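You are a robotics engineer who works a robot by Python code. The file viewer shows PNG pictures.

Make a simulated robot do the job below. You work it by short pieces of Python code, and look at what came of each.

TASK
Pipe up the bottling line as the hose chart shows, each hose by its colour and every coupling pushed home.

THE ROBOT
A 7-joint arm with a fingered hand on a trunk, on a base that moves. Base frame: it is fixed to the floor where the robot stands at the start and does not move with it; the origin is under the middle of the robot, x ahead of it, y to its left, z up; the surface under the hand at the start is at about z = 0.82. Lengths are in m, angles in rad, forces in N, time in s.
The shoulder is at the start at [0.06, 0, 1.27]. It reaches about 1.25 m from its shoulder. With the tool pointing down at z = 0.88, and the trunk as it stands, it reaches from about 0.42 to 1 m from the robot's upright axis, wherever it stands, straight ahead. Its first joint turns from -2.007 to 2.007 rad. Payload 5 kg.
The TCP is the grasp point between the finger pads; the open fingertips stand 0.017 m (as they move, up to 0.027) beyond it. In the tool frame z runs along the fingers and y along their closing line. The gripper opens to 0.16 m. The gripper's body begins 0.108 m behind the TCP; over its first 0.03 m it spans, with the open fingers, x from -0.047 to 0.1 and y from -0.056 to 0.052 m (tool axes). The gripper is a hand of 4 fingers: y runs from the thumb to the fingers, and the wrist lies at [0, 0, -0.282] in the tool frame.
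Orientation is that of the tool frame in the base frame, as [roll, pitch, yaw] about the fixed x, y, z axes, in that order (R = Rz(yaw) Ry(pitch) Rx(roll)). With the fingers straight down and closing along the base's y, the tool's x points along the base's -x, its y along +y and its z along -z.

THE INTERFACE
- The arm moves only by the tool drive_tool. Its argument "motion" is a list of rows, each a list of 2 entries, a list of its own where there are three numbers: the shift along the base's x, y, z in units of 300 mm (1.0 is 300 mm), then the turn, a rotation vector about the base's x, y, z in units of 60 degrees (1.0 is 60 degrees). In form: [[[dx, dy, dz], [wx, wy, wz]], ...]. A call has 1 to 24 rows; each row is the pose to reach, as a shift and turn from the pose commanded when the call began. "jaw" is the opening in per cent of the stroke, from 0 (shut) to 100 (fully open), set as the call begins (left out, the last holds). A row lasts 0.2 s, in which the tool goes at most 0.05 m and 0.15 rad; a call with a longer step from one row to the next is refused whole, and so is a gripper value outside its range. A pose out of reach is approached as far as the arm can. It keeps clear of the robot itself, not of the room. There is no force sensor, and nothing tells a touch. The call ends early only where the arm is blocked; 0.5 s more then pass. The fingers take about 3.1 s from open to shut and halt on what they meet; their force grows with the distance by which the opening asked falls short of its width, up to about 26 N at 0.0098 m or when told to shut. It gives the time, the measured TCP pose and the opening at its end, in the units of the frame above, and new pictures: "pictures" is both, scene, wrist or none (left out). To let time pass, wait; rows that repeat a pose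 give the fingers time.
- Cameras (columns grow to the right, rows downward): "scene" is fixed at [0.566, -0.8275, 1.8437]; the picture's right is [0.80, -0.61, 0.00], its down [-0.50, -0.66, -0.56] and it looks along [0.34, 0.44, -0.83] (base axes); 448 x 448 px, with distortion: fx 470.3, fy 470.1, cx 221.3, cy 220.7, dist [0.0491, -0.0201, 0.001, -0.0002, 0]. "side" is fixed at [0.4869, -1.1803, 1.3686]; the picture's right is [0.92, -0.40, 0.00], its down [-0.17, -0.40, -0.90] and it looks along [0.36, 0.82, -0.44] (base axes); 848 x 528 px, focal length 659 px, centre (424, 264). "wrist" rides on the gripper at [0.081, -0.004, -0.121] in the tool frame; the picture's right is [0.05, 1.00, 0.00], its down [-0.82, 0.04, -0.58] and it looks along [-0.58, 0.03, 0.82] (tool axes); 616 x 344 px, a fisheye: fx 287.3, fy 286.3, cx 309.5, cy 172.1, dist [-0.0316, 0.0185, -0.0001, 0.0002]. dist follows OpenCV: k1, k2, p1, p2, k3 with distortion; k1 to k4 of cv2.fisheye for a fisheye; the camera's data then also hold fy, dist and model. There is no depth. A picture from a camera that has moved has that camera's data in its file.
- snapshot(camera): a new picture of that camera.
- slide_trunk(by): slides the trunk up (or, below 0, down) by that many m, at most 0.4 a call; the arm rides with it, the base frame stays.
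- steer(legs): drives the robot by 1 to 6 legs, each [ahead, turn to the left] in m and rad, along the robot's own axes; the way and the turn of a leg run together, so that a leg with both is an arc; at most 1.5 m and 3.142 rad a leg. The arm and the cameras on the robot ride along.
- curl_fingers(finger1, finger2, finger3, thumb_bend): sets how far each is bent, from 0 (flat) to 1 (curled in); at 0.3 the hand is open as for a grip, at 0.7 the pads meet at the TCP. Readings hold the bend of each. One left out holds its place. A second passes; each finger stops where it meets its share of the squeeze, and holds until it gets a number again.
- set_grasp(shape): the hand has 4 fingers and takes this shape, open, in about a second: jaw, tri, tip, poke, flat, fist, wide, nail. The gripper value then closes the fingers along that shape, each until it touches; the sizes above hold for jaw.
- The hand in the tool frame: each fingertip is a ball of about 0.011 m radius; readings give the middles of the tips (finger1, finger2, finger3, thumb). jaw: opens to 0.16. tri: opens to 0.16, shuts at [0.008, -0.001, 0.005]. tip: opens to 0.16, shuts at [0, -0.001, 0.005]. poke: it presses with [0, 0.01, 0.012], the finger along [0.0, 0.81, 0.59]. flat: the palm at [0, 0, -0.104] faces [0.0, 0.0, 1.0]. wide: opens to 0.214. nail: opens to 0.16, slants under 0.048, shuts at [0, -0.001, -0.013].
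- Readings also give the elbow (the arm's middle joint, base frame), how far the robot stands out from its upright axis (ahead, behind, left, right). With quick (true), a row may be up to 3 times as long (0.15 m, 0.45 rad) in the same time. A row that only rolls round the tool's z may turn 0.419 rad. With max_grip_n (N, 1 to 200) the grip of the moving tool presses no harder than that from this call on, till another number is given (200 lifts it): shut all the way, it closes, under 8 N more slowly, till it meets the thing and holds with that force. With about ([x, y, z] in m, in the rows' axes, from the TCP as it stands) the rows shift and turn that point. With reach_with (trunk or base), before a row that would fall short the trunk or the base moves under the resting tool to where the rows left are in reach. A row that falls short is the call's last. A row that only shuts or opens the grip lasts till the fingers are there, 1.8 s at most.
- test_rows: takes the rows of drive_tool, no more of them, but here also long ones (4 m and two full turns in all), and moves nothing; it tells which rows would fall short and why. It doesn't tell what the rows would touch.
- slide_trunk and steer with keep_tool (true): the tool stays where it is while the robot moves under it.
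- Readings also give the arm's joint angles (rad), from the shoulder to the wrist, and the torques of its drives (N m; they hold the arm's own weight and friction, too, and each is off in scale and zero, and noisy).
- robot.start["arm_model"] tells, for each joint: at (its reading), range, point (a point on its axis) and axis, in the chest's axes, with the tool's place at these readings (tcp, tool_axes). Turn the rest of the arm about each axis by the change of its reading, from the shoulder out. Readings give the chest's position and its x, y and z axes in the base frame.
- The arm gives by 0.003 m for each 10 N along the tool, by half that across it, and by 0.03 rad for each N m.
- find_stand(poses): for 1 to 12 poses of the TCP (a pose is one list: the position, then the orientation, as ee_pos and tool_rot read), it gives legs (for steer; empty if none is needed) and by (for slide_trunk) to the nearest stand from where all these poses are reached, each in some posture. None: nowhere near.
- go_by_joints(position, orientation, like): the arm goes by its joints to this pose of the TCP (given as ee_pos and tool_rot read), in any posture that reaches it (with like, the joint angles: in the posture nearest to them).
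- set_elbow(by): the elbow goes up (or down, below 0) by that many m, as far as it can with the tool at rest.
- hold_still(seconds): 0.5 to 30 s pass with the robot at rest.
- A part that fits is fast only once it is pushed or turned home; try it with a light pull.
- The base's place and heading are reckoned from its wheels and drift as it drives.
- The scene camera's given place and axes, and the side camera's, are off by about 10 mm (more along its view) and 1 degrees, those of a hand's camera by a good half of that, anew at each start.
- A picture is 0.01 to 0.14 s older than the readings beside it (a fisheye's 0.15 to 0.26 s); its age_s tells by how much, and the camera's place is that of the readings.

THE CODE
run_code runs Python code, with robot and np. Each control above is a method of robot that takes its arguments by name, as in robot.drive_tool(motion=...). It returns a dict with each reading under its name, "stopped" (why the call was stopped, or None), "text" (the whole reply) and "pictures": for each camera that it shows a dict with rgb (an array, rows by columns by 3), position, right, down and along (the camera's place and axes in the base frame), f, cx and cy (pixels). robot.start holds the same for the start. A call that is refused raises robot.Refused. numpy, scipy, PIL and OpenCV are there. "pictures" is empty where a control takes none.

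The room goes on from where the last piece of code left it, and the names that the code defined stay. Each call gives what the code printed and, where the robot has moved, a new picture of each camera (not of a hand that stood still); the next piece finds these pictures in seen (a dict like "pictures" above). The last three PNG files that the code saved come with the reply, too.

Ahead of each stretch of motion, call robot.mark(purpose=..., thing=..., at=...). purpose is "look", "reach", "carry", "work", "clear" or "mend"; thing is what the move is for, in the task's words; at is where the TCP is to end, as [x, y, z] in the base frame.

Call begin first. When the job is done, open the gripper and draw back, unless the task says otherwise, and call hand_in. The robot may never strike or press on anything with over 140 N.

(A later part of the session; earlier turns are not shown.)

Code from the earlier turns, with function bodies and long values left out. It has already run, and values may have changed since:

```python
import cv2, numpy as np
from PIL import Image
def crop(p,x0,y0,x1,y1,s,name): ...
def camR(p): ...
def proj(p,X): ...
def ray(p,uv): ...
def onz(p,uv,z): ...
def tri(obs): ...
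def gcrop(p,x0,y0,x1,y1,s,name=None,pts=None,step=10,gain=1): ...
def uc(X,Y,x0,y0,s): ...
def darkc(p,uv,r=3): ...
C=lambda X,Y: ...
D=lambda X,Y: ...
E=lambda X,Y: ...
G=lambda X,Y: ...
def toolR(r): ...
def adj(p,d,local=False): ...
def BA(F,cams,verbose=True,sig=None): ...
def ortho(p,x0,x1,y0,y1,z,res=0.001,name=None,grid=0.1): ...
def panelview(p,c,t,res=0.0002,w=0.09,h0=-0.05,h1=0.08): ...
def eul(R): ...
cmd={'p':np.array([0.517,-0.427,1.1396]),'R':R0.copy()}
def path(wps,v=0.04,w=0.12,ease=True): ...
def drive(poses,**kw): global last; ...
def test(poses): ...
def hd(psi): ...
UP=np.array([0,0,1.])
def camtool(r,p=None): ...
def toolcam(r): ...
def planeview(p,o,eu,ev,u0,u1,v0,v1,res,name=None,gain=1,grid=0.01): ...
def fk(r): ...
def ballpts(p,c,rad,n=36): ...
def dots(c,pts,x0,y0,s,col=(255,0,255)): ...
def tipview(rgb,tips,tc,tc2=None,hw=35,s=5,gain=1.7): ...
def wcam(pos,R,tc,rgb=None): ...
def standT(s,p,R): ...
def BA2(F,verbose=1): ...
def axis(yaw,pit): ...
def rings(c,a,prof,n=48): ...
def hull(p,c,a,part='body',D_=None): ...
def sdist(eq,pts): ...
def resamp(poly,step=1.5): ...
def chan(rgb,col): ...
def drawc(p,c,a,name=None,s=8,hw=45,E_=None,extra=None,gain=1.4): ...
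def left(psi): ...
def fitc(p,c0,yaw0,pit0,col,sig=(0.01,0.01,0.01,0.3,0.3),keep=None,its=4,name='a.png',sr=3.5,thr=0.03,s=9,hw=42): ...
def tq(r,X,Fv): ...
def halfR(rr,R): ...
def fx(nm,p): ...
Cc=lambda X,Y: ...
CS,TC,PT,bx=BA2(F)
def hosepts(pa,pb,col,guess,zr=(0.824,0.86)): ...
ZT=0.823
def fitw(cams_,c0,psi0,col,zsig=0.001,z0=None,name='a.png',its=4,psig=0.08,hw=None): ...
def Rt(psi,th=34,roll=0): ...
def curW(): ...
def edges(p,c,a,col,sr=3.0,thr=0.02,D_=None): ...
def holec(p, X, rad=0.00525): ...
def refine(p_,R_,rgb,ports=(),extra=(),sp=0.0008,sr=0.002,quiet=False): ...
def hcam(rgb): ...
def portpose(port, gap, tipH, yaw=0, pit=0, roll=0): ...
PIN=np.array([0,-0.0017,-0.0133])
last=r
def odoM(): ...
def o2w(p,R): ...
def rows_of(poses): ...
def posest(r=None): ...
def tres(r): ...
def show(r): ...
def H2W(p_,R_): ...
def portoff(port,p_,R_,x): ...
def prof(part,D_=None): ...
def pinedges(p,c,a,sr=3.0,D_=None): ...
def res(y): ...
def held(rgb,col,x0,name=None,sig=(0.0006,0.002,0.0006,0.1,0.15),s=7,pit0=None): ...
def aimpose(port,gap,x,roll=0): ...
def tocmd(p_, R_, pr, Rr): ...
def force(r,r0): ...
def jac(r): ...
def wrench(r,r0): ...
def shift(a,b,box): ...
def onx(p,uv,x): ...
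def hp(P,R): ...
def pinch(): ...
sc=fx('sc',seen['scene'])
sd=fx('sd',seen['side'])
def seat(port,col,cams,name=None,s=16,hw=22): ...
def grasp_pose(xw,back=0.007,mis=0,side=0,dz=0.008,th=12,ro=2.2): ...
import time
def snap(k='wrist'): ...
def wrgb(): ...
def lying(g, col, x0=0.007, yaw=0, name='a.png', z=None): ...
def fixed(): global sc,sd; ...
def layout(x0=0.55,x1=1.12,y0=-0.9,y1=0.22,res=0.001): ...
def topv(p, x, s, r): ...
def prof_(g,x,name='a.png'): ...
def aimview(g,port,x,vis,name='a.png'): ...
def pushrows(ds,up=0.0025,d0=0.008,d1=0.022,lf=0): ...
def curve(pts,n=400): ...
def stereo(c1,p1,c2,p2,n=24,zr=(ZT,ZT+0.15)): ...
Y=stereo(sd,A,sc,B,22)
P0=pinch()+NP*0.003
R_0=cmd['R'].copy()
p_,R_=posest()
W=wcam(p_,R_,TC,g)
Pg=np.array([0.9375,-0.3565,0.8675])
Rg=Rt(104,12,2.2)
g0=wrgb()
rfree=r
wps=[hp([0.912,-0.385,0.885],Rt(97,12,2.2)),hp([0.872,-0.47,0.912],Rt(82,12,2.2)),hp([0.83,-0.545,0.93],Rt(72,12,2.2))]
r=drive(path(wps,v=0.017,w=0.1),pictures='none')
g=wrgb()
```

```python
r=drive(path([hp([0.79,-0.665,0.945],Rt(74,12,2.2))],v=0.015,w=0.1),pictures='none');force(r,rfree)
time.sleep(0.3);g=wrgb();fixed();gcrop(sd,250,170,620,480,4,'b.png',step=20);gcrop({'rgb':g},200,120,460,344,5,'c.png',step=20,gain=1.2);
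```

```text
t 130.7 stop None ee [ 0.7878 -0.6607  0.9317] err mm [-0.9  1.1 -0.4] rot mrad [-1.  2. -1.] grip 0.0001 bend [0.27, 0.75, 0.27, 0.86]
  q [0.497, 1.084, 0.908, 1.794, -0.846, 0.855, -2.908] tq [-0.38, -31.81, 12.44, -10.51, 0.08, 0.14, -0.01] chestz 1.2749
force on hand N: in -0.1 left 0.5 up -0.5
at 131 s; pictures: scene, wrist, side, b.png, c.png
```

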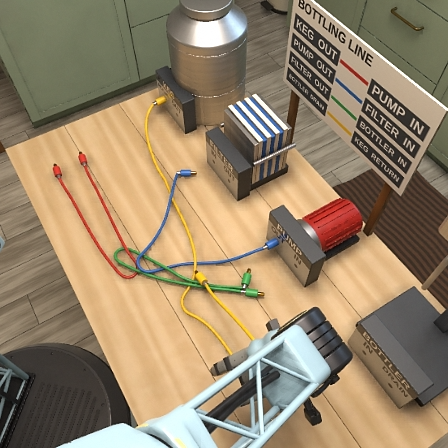

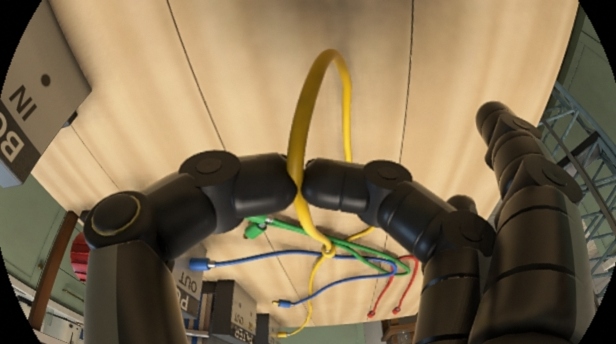

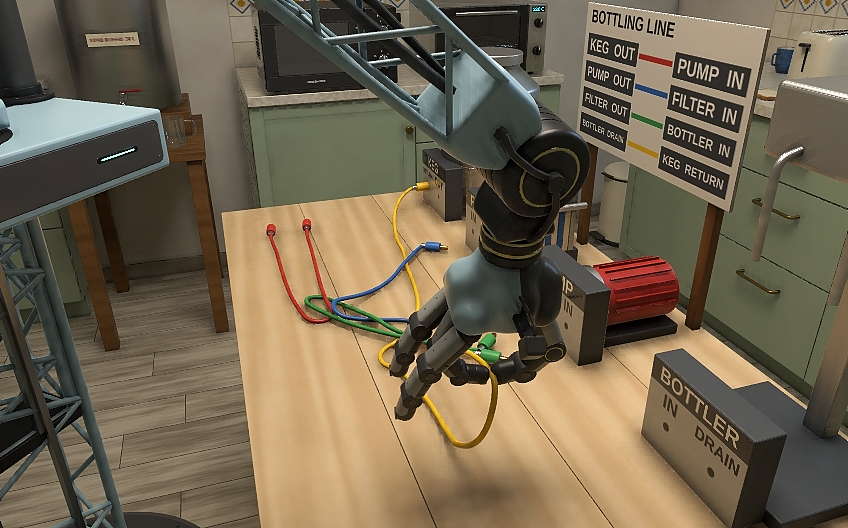

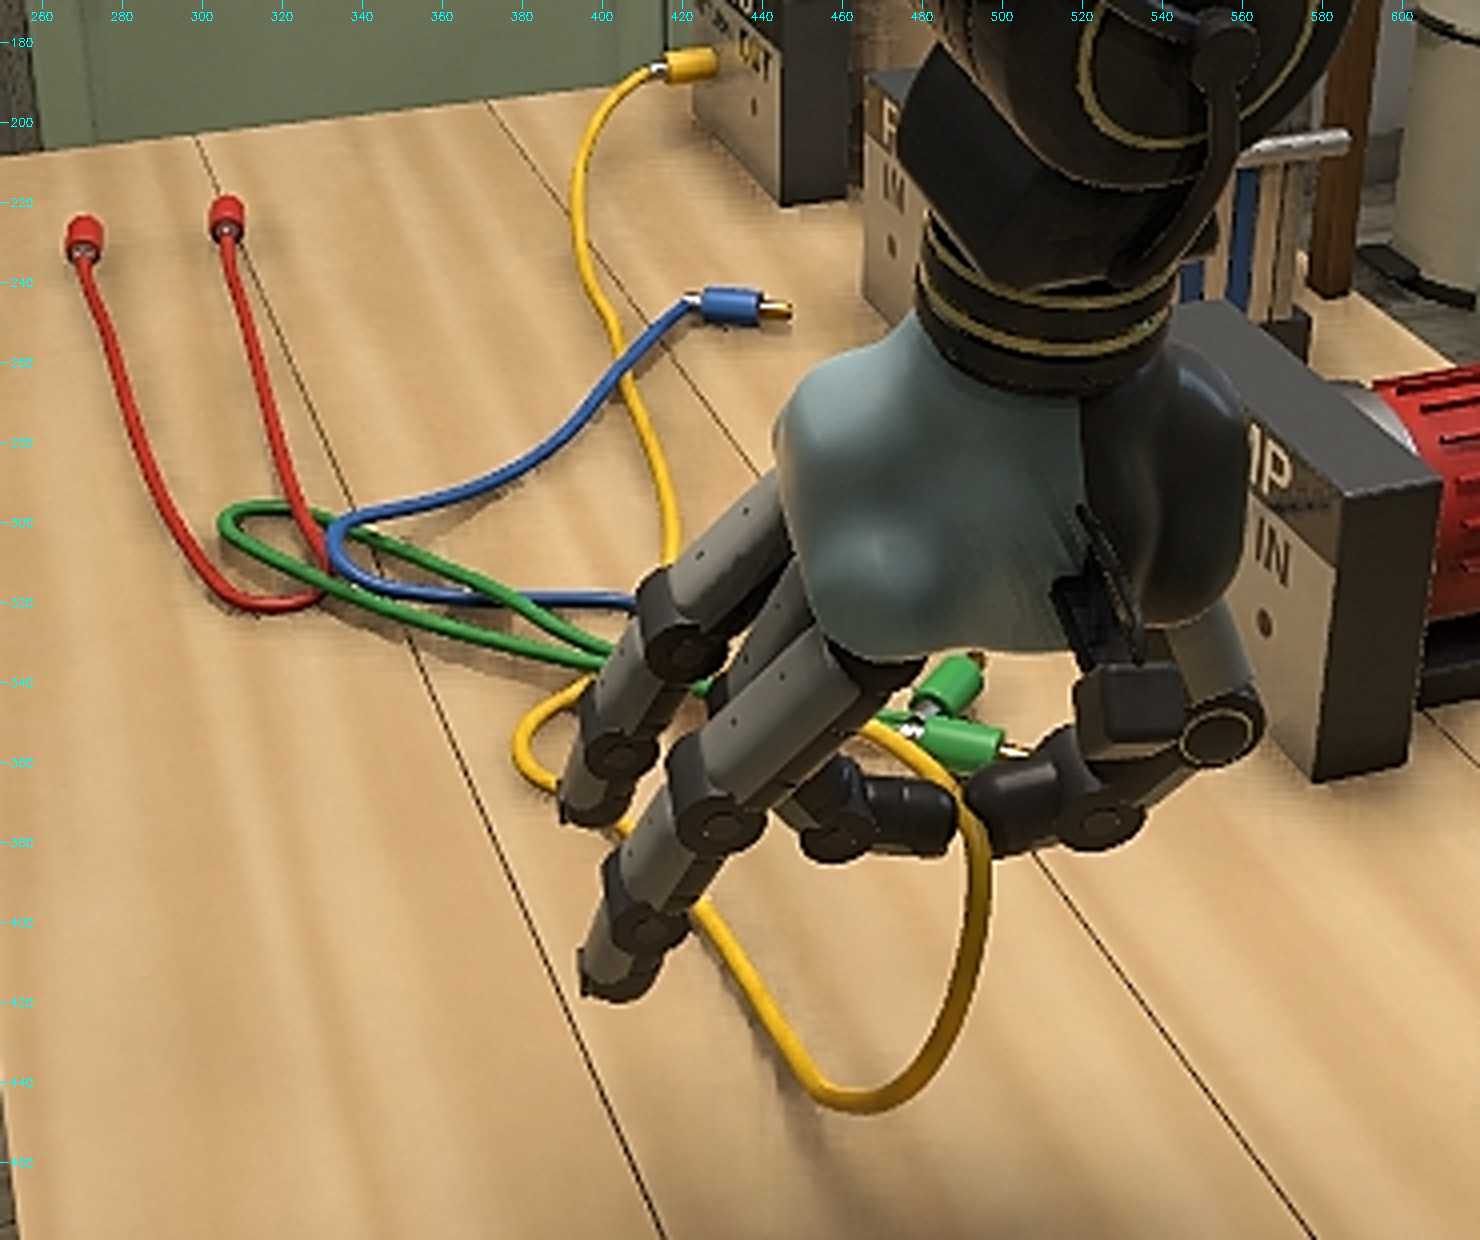

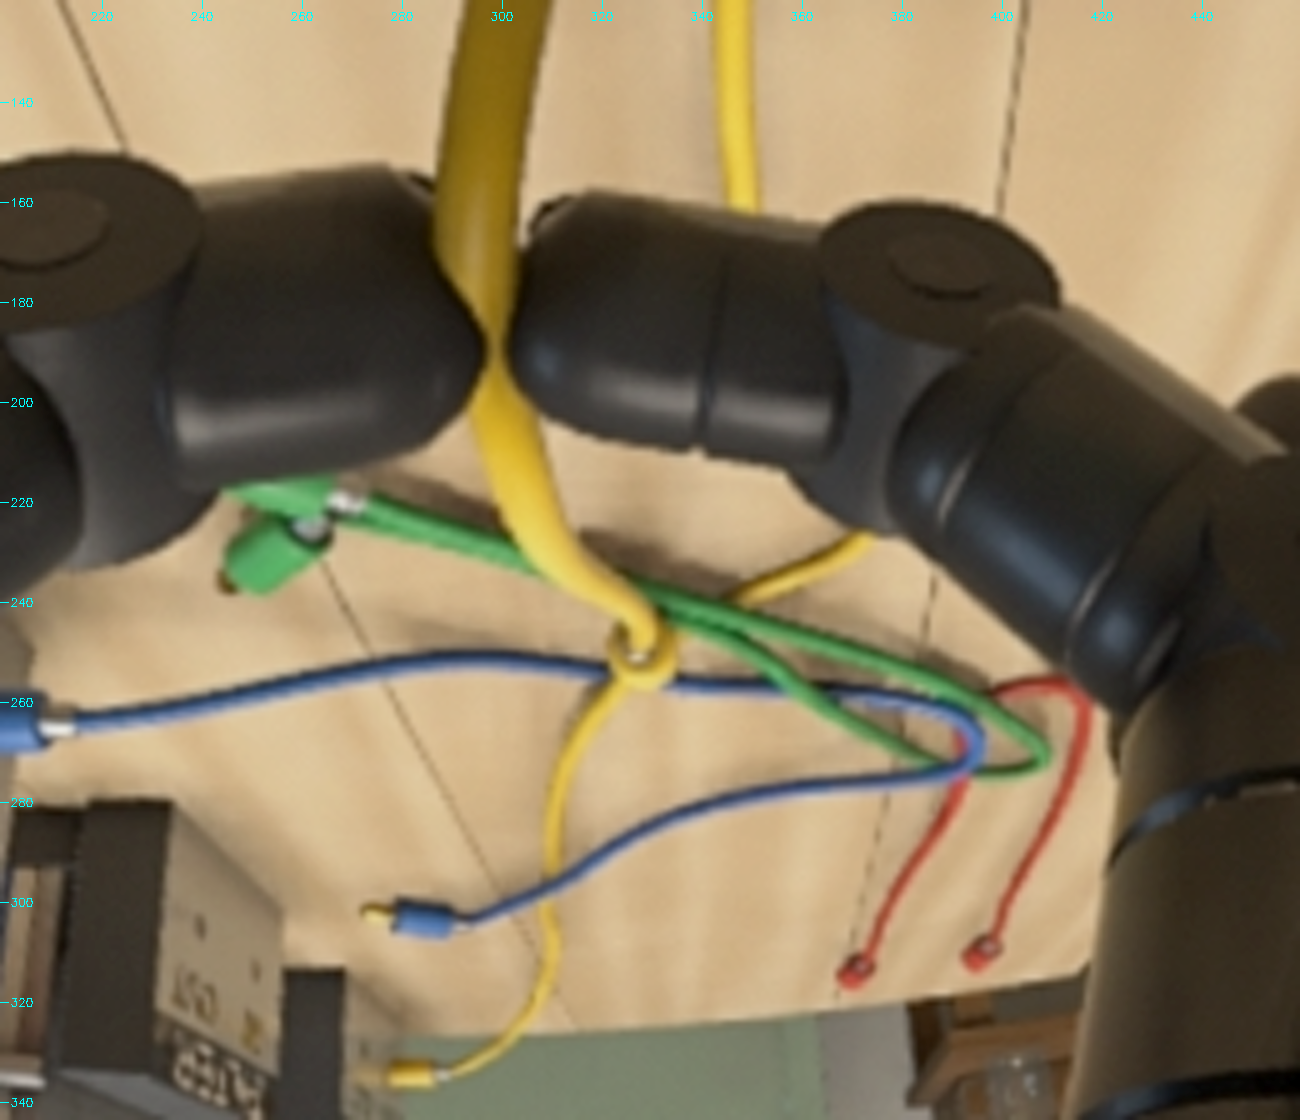

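```python
p_,R_=posest();W=wcam(p_,R_,TC,g)
X,e=tri([(W,np.array([328.,251])),(sc,np.array([201.,277]))]);print(X,e,'rel',X-pinch())
gcrop(sc,105,230,290,360,6,'a.png',step=10);
for uv in ((247,276),(253,293),(184,173)): print(onz(sc,uv,ZT+0.009).round(3))
wps=[hp([0.74,-0.715,0.975],Rt(58,12,2.2)),hp([0.655,-0.745,0.965],Rt(24,12,2.2)),hp([0.615,-0.745,0.915],Rt(4,12,2.2)),hp([0.61,-0.745,0.872],Rt(2,12,2.2))]
ps=path(wps,v=0.022,w=0.1);print(len(ps));test(ps)
```

```text
[ 0.81983291 -0.39591327  0.84512531] [array([ 0., -0.]), array([ 0., -0.])] rel [ 0.02983291  0.26908673 -0.09987469]
[ 0.91  -0.454  0.832]
[ 0.894 -0.496  0.832]
[ 0.971 -0.11   0.832]
16
every row is in reach
fingertips at the last pose, as now bent (base frame): [[0.579, -0.652, 0.852], [0.607, -0.737, 0.871], [0.637, -0.65, 0.865], [0.607, -0.76, 0.872]]
at 131 s; pictures: scene, wrist, side, a.png
```

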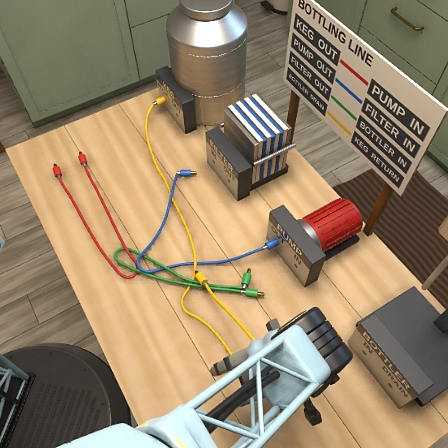

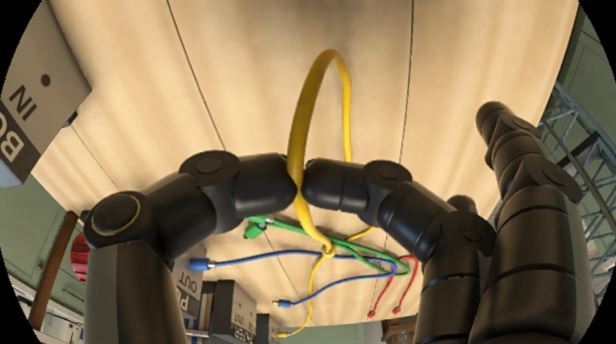

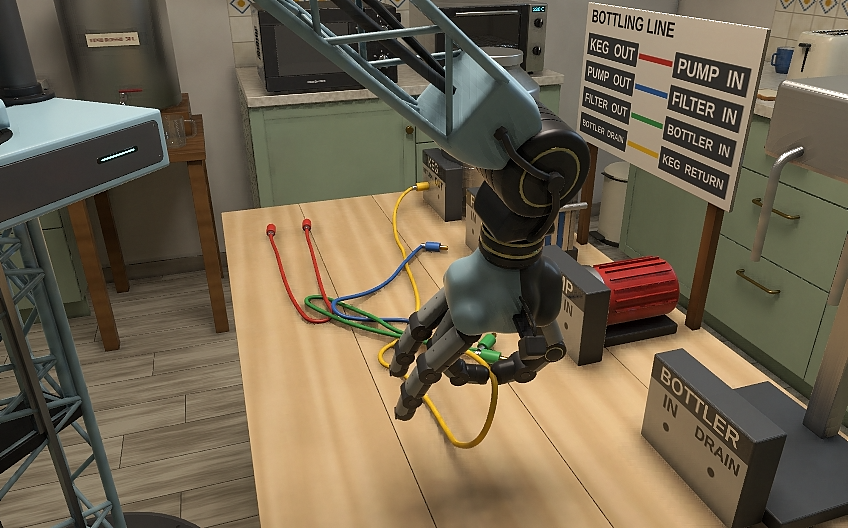

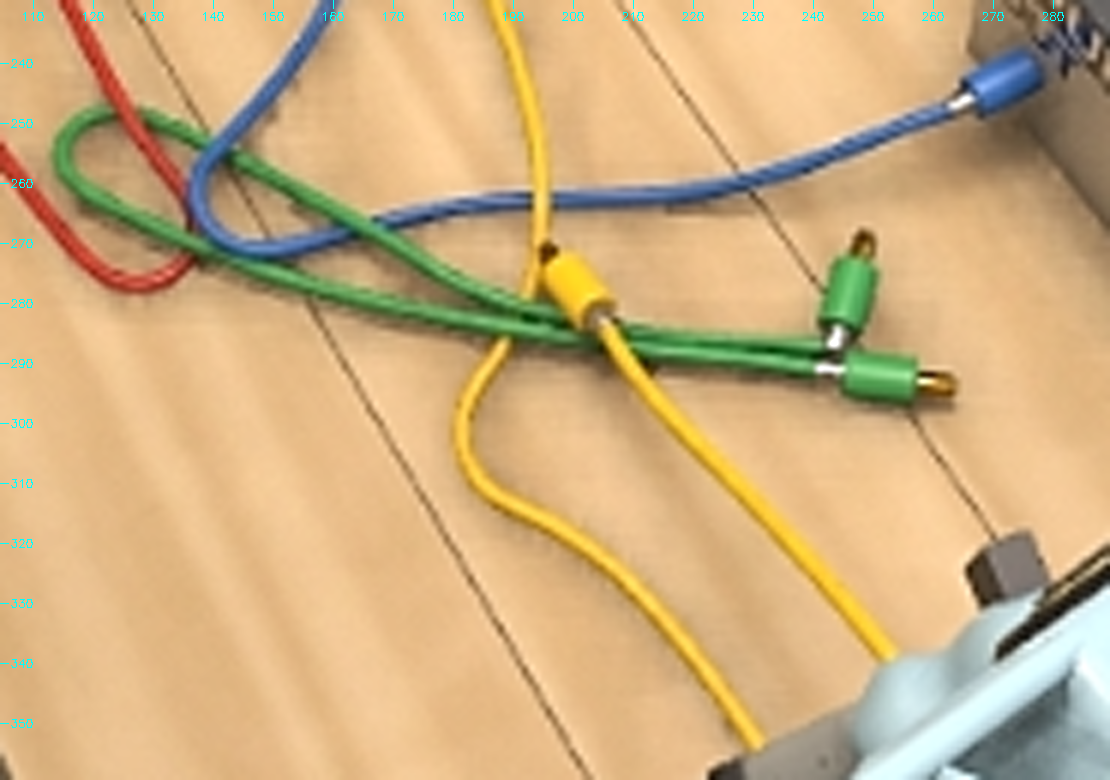

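```python
robot.mark(purpose='carry',thing='free yellow hose end, to the clear table before the bottler',at=[0.61,-0.745,0.86])
wps=[hp([0.79,-0.66,1.0],Rt(72,20,2.2)),hp([0.755,-0.715,1.025],Rt(46,22,2.2)),hp([0.695,-0.745,1.005],Rt(12,20,2.2))]
r=drive(path(wps,v=0.02,w=0.1),pictures='none')
time.sleep(0.3);g=wrgb();fixed();gcrop(sd,250,170,700,528,3,'b.png',step=20);
```

```text
t 134.3 stop None ee [ 0.6979 -0.7425  0.9937] err mm [-1.1 -0.6  1.1] rot mrad [-4.  0. -4.] grip 0.0001 bend [0.27, 0.75, 0.27, 0.86]
  q [0.805, 0.871, 0.881, 2.026, -0.7, 0.463, -2.149] tq [0.15, -26.87, 9.69, -12.63, -0.04, -0.57, -0.1] chestz 1.2737
at 135 s; pictures: scene, wrist, side, b.png
```

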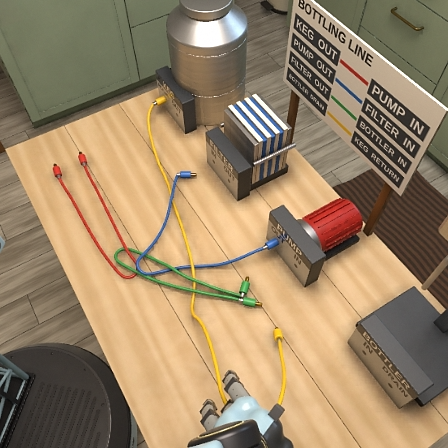

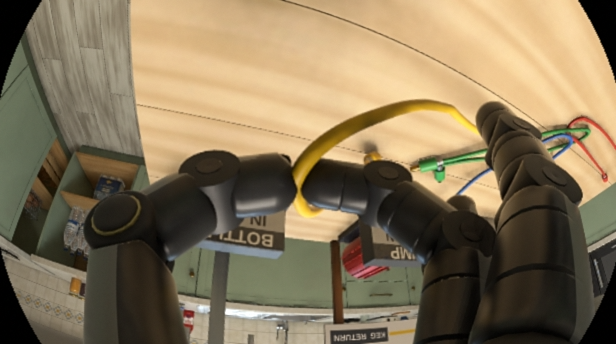

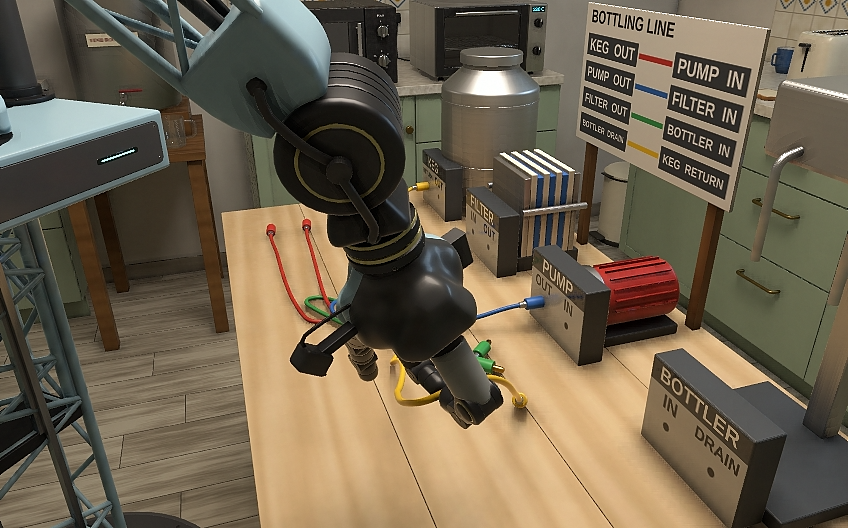

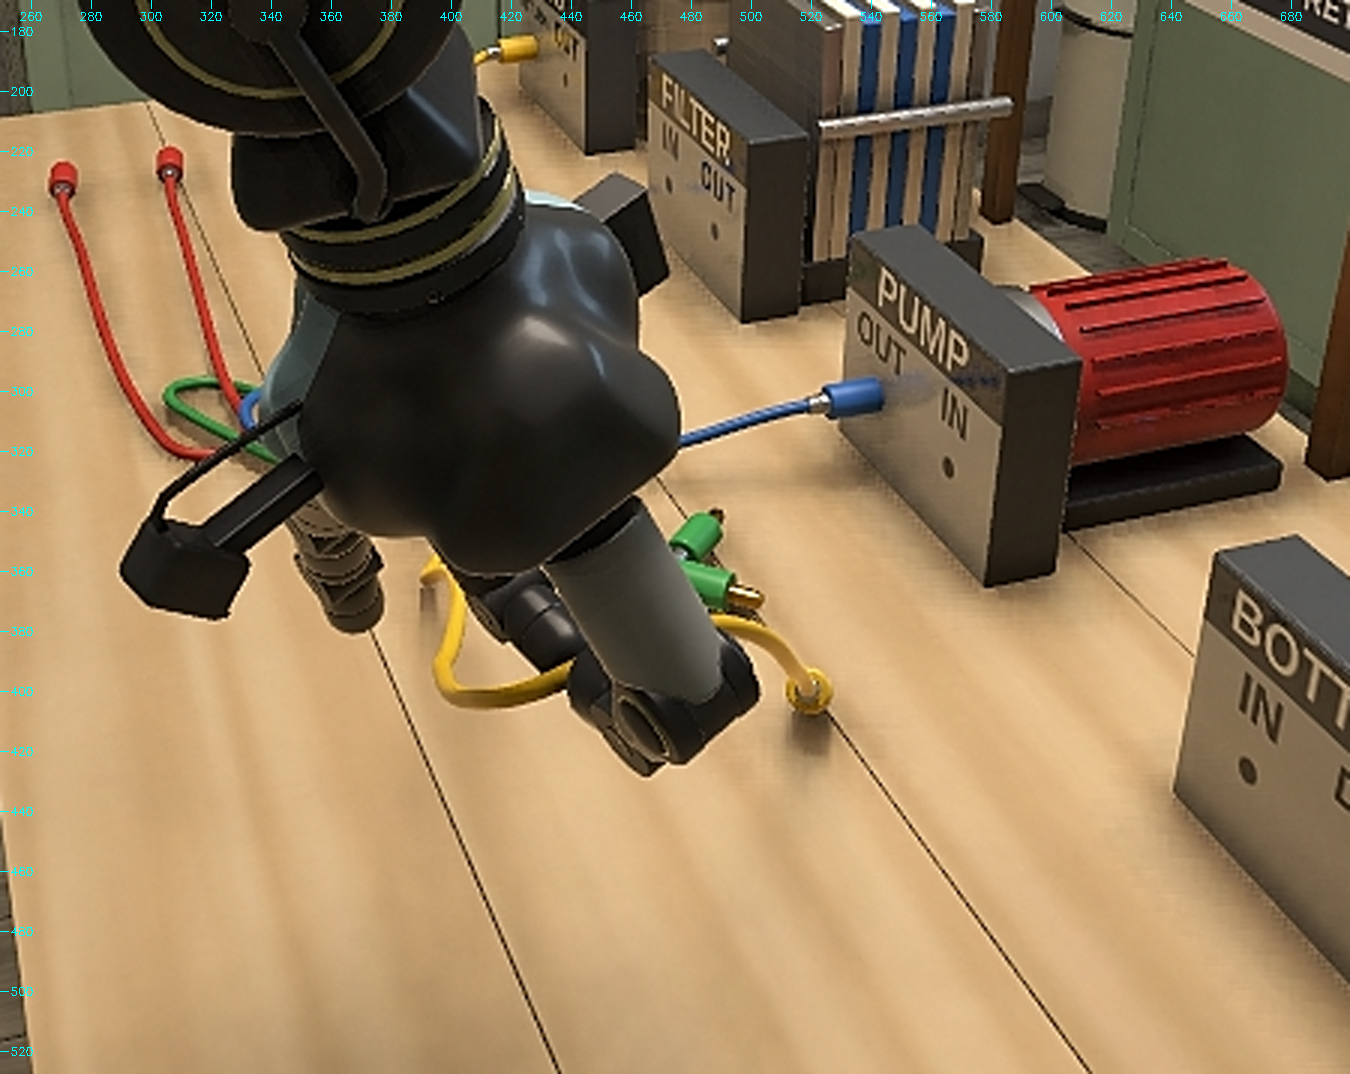

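```python
wps=[hp([0.70,-0.752,1.035],Rt(-5,22,2.2)),hp([0.70,-0.76,1.035],Rt(-32,20,2.2))]
r=drive(path(wps,v=0.02,w=0.1),pictures='none');force(r,rfree)
time.sleep(0.3);g=wrgb();fixed();gcrop(sd,250,170,700,528,3,'b.png',step=20);
```

```text
t 136.8 stop None ee [ 0.704  -0.7611  1.0237] err mm [-1.  -0.5  1.1] rot mrad [-1. -2.  3.] grip 0.0001 bend [0.27, 0.75, 0.27, 0.86]
  q [0.421, 0.593, 0.445, 2.117, -0.511, 0.178, -1.435] tq [-0.87, -26.13, 4.52, -15.75, -0.16, -1.03, -0.13] chestz 1.2724
force on hand N: in -4.1 left 3.2 up 6.2
at 138 s; pictures: scene, wrist, side, b.png
```

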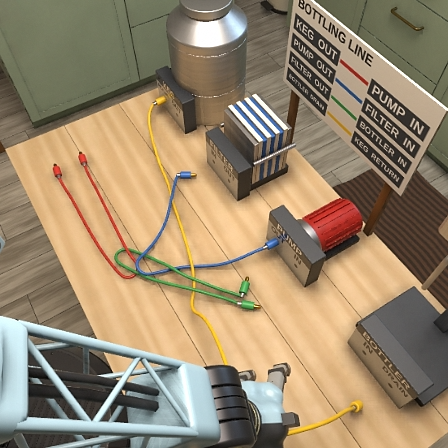

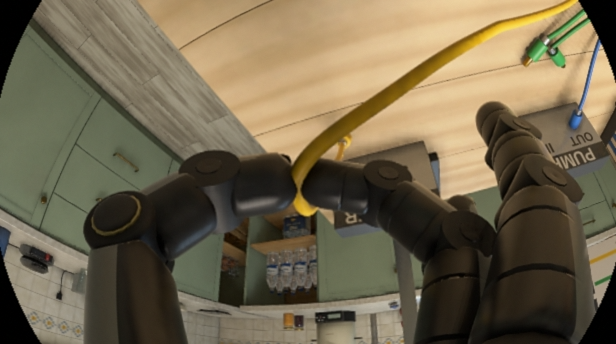

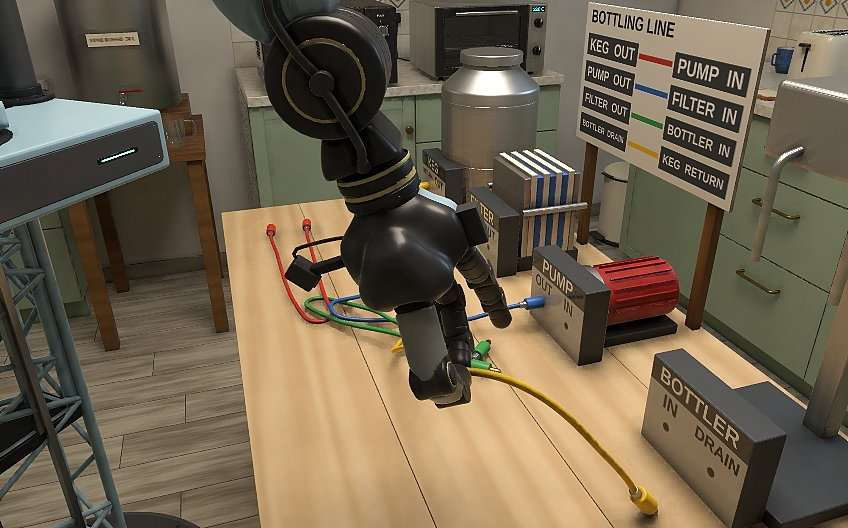

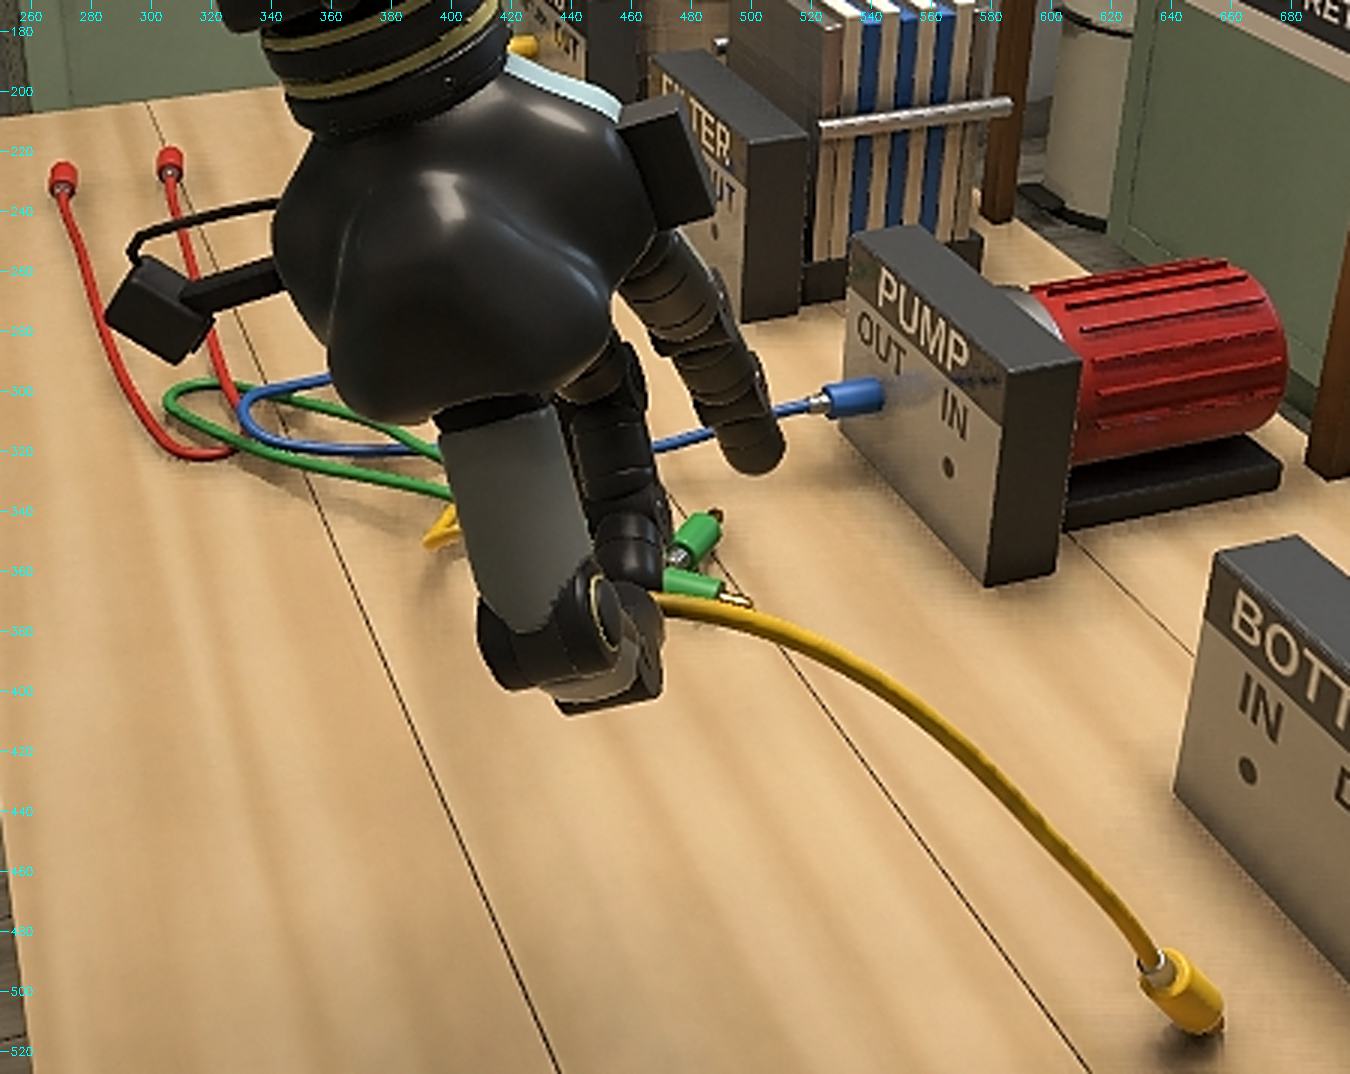

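```python
wps=[hp([0.655,-0.74,0.96],Rt(-32,16,4)),hp([0.625,-0.725,0.865],Rt(-32,10,8))]
r=drive(path(wps,v=0.022,w=0.1),pictures='none')
time.sleep(0.3);g=wrgb();fixed();gcrop(sd,200,170,700,528,3,'b.png',step=20);
```

```text
t 140.0 stop None ee [ 0.6282 -0.7215  0.8513] err mm [-0.6  1.8 -1. ] rot mrad [0. 4. 3.] grip 0.0001 bend [0.27, 0.75, 0.27, 0.86]
  q [0.421, 0.881, 0.33, 2.122, -0.597, 0.093, -1.463] tq [-0.89, -29.14, 5.62, -6.53, -0.07, -0.27, -0.05] chestz 1.2724
at 140 s; pictures: scene, wrist, side, b.png
```

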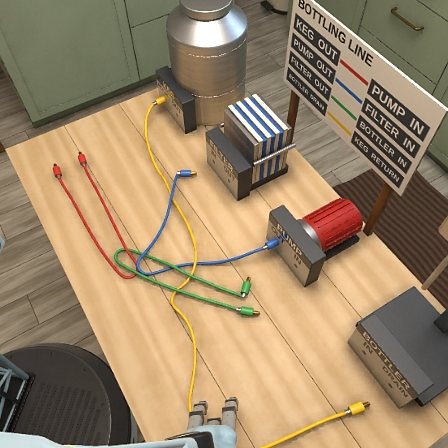

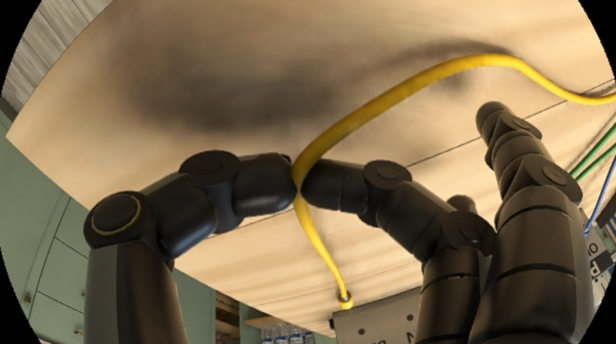

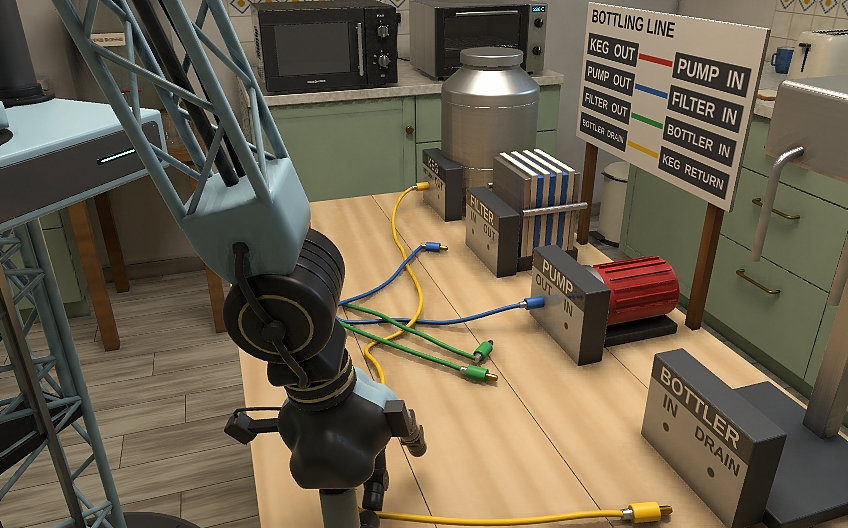

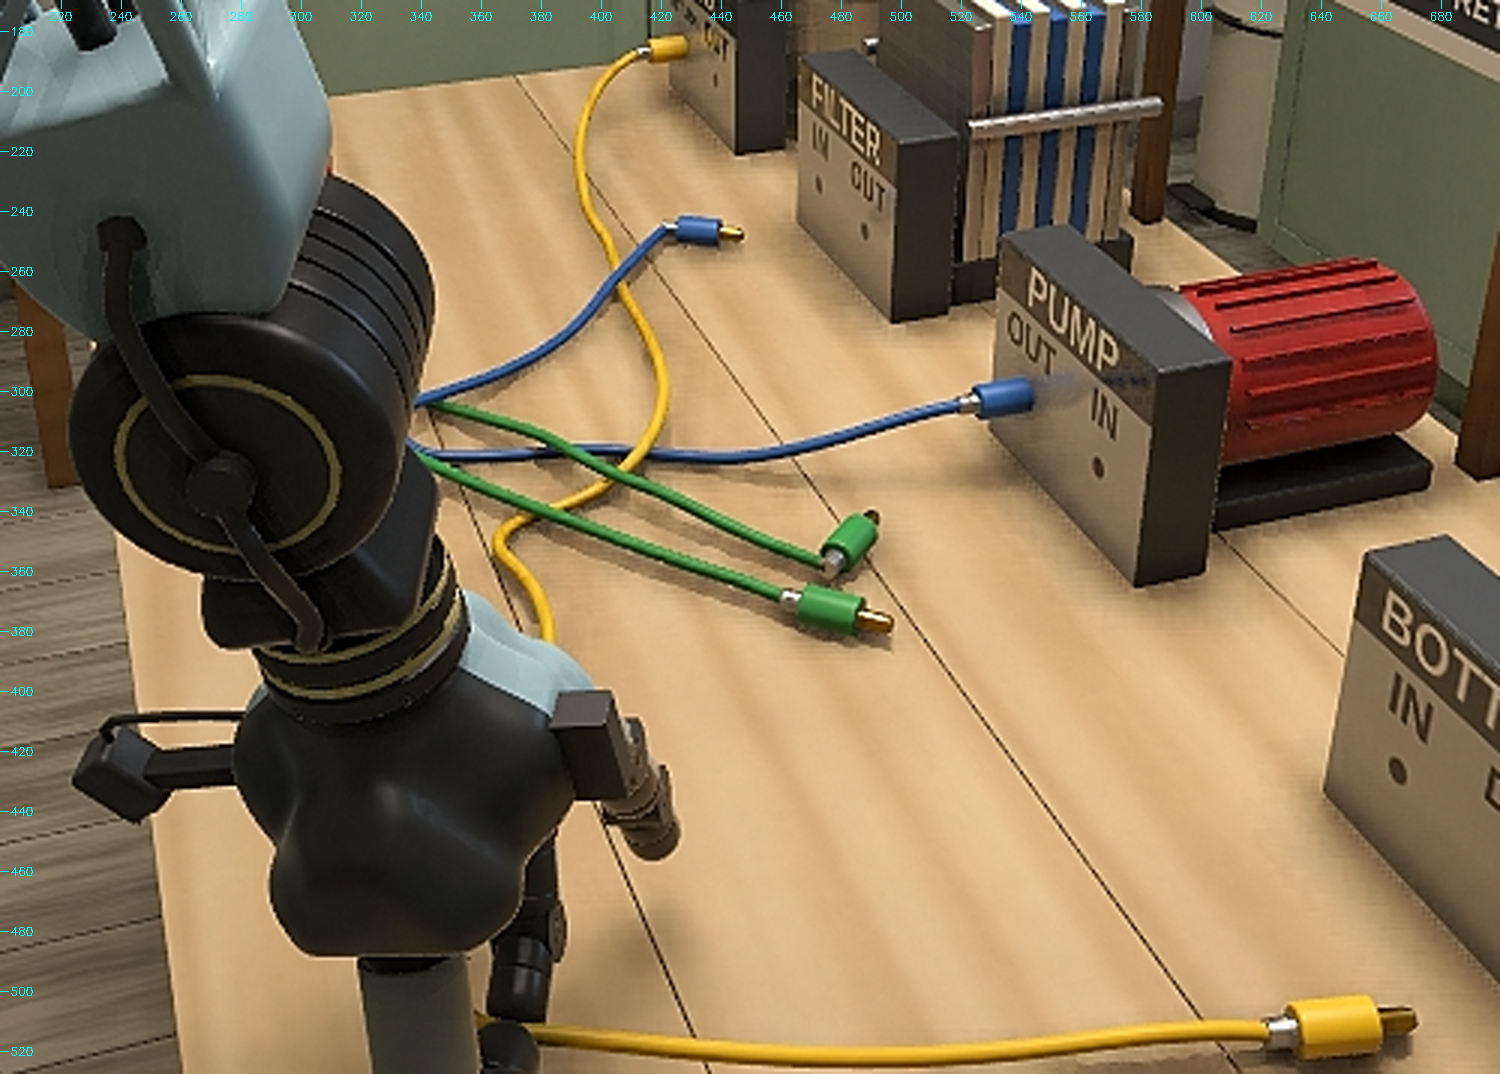

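```python
X,e=tri([(sd,np.array([644.5,512.])),(sc,np.array([357.,407.5]))]);print(X,e)
xw=fitw([sc,sd],X,-14,'y',zsig=0.002,z0=X[2],psig=0.05)
Pg,Rg=grasp_pose(xw,0.008,11,0)
P0=pinch();R_0=cmd['R'].copy()
robot.mark(purpose='clear',thing='yellow hose',at=(P0+UP*0.02).tolist())
drive([hp(P0,R_0)],jaw=17,pictures='none')
robot.mark(purpose='reach',thing='yellow coupling for BOTTLER DRAIN',at=hp(Pg,Rg)[0].tolist())
wps=[hp(P0+UP*0.03+[0.02,0,0],Rt(-29,11,6)),hp([0.80,-0.768,0.895],Rt(-12,12,2.2)),hp(Pg+UP*0.04,Rg)]
r=drive(path(wps,v=0.033,w=0.12),pictures='none')
time.sleep(0.4);g=wrgb();p_,R_=posest();W=wcam(p_,R_,TC,g)
```

```text
[ 0.90066846 -0.81032867  0.82935152] [array([ 0.5, -0. ]), array([-0.3,  0. ])]
centre [ 0.9002 -0.81    0.8294] yaw,pitch [-28.1  13.7] [31, 52]
t 141.3 stop None ee [ 0.6284 -0.7215  0.8516] err mm [-0.4  1.8 -0.7] rot mrad [0. 4. 3.] grip 0.028 bend [0.01, 0.68, 0.02, 0.53]
  q [0.421, 0.88, 0.33, 2.122, -0.597, 0.093, -1.463] tq [-0.1, -29.08, 4.98, -7.39, -0.08, -0.43, -0.07] chestz 1.2724
t 144.2 stop None ee [ 0.8975 -0.8056  0.8594] err mm [ 1.1 -0.6  1.3] rot mrad [ 2. -1.  3.] grip 0.028 bend [0.02, 0.68, 0.02, 0.53]
  q [0.178, 1.108, 0.445, 1.471, -0.557, 0.501, -1.628] tq [-0.35, -37.07, 7.5, -14.77, -0.11, -0.43, -0.19] chestz 1.2748
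at 144 s; pictures: scene, wrist, side, a.png
```

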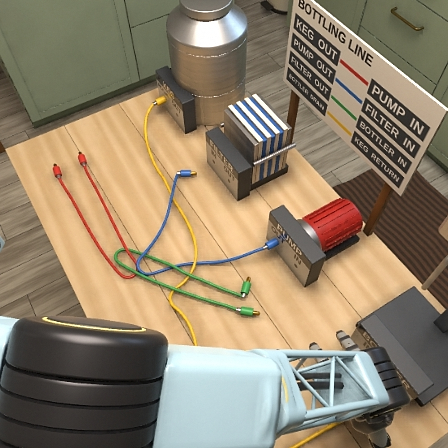

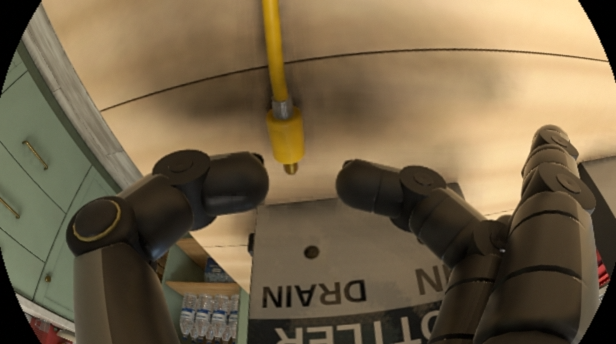

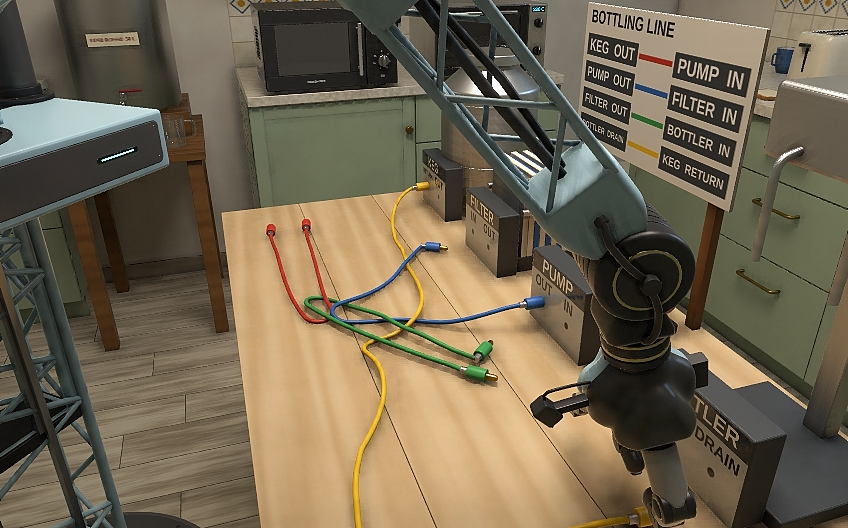

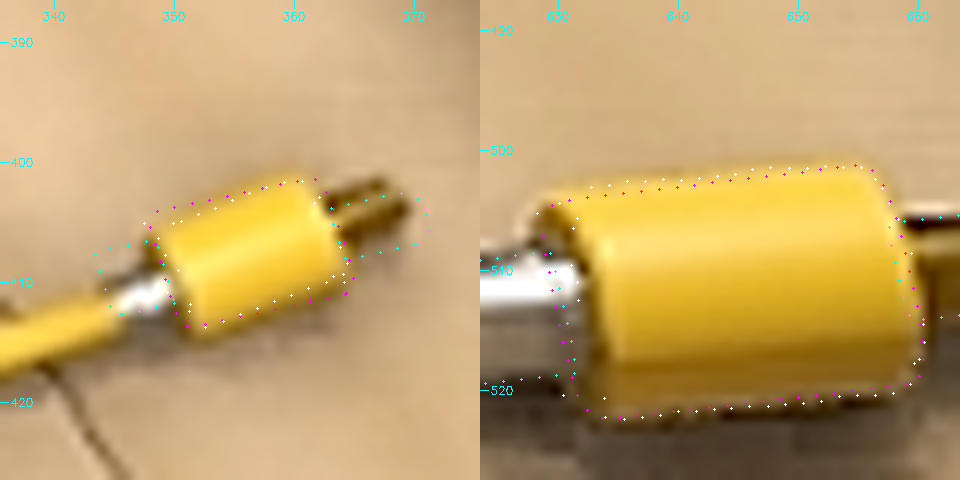

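```python
pr,Rr=refine(p_,R_,g,['bot_drain'])
c0=onz(W,(286,137),ZT+0.009);xw=fitw([W],c0,-9,'y',zsig=0.0001,psig=0.003)
ortho(W,0.84,1.0,-0.88,-0.72,ZT+0.009,0.0002,'c.png',grid=0.02);print(pinch(),p_+R_@PIN)
```

```text
bot_drain seen off mm (left,up) -0.7 0.8 dia 10.1
pose corr [-0.2  0.7 -0.6  0.   0.3  0.3] res [ 0.1 -0.2]
centre [ 0.8992 -0.816   0.8326] yaw,pitch [-11.5   0.1] [87]
[ 0.89311464 -0.8062243   0.871     ] [ 0.89423765 -0.80687566  0.87233027]
at 144 s; pictures: a.png, c.png
```

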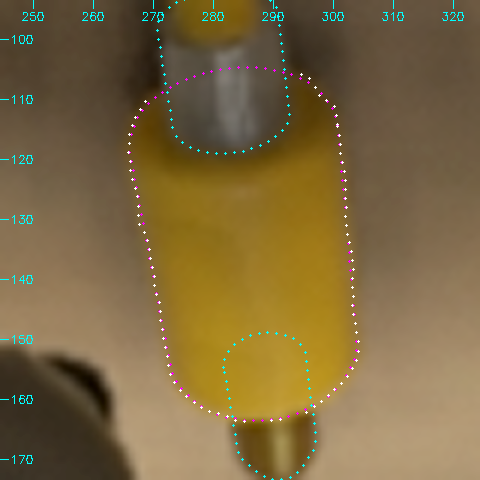

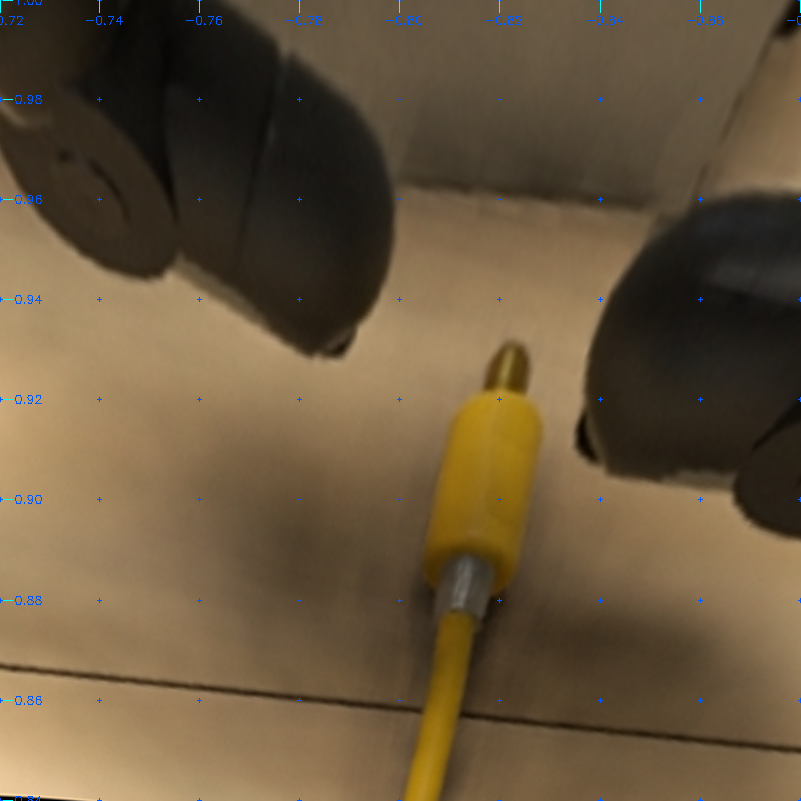

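```python
Pg,Rg=grasp_pose(xw,0.007,12,0.0005)
rfree=last
ps=path([hp(Pg+UP*0.014,Rg)],v=0.012,w=0.1,ease=False)+[hp(Pg+UP*0.007,Rg),hp(Pg+UP*0.003,Rg),hp(Pg,Rg)]
r=drive(ps,pictures='none');force(r,rfree)
time.sleep(0.3);g=wrgb();x0=lying(g,'y',0.007,-12)
```

```text
t 146.1 stop None ee [ 0.8942 -0.8123  0.82  ] err mm [-0.9 -0.4  1.9] rot mrad [1. 1. 1.] grip 0.0289 bend [0.02, 0.68, 0.02, 0.53]
  q [0.255, 1.227, 0.555, 1.384, -0.635, 0.576, -1.95] tq [-0.98, -36.16, 8.94, -11.26, -0.04, 0.08, -0.04] chestz 1.2748
force on hand N: in 1.4 left -1.5 up 1.0
centre in hand mm [ 6.2 -2.  -0.9] yaw -11.2 104
at 146 s; pictures: scene, wrist, side, a.png
```

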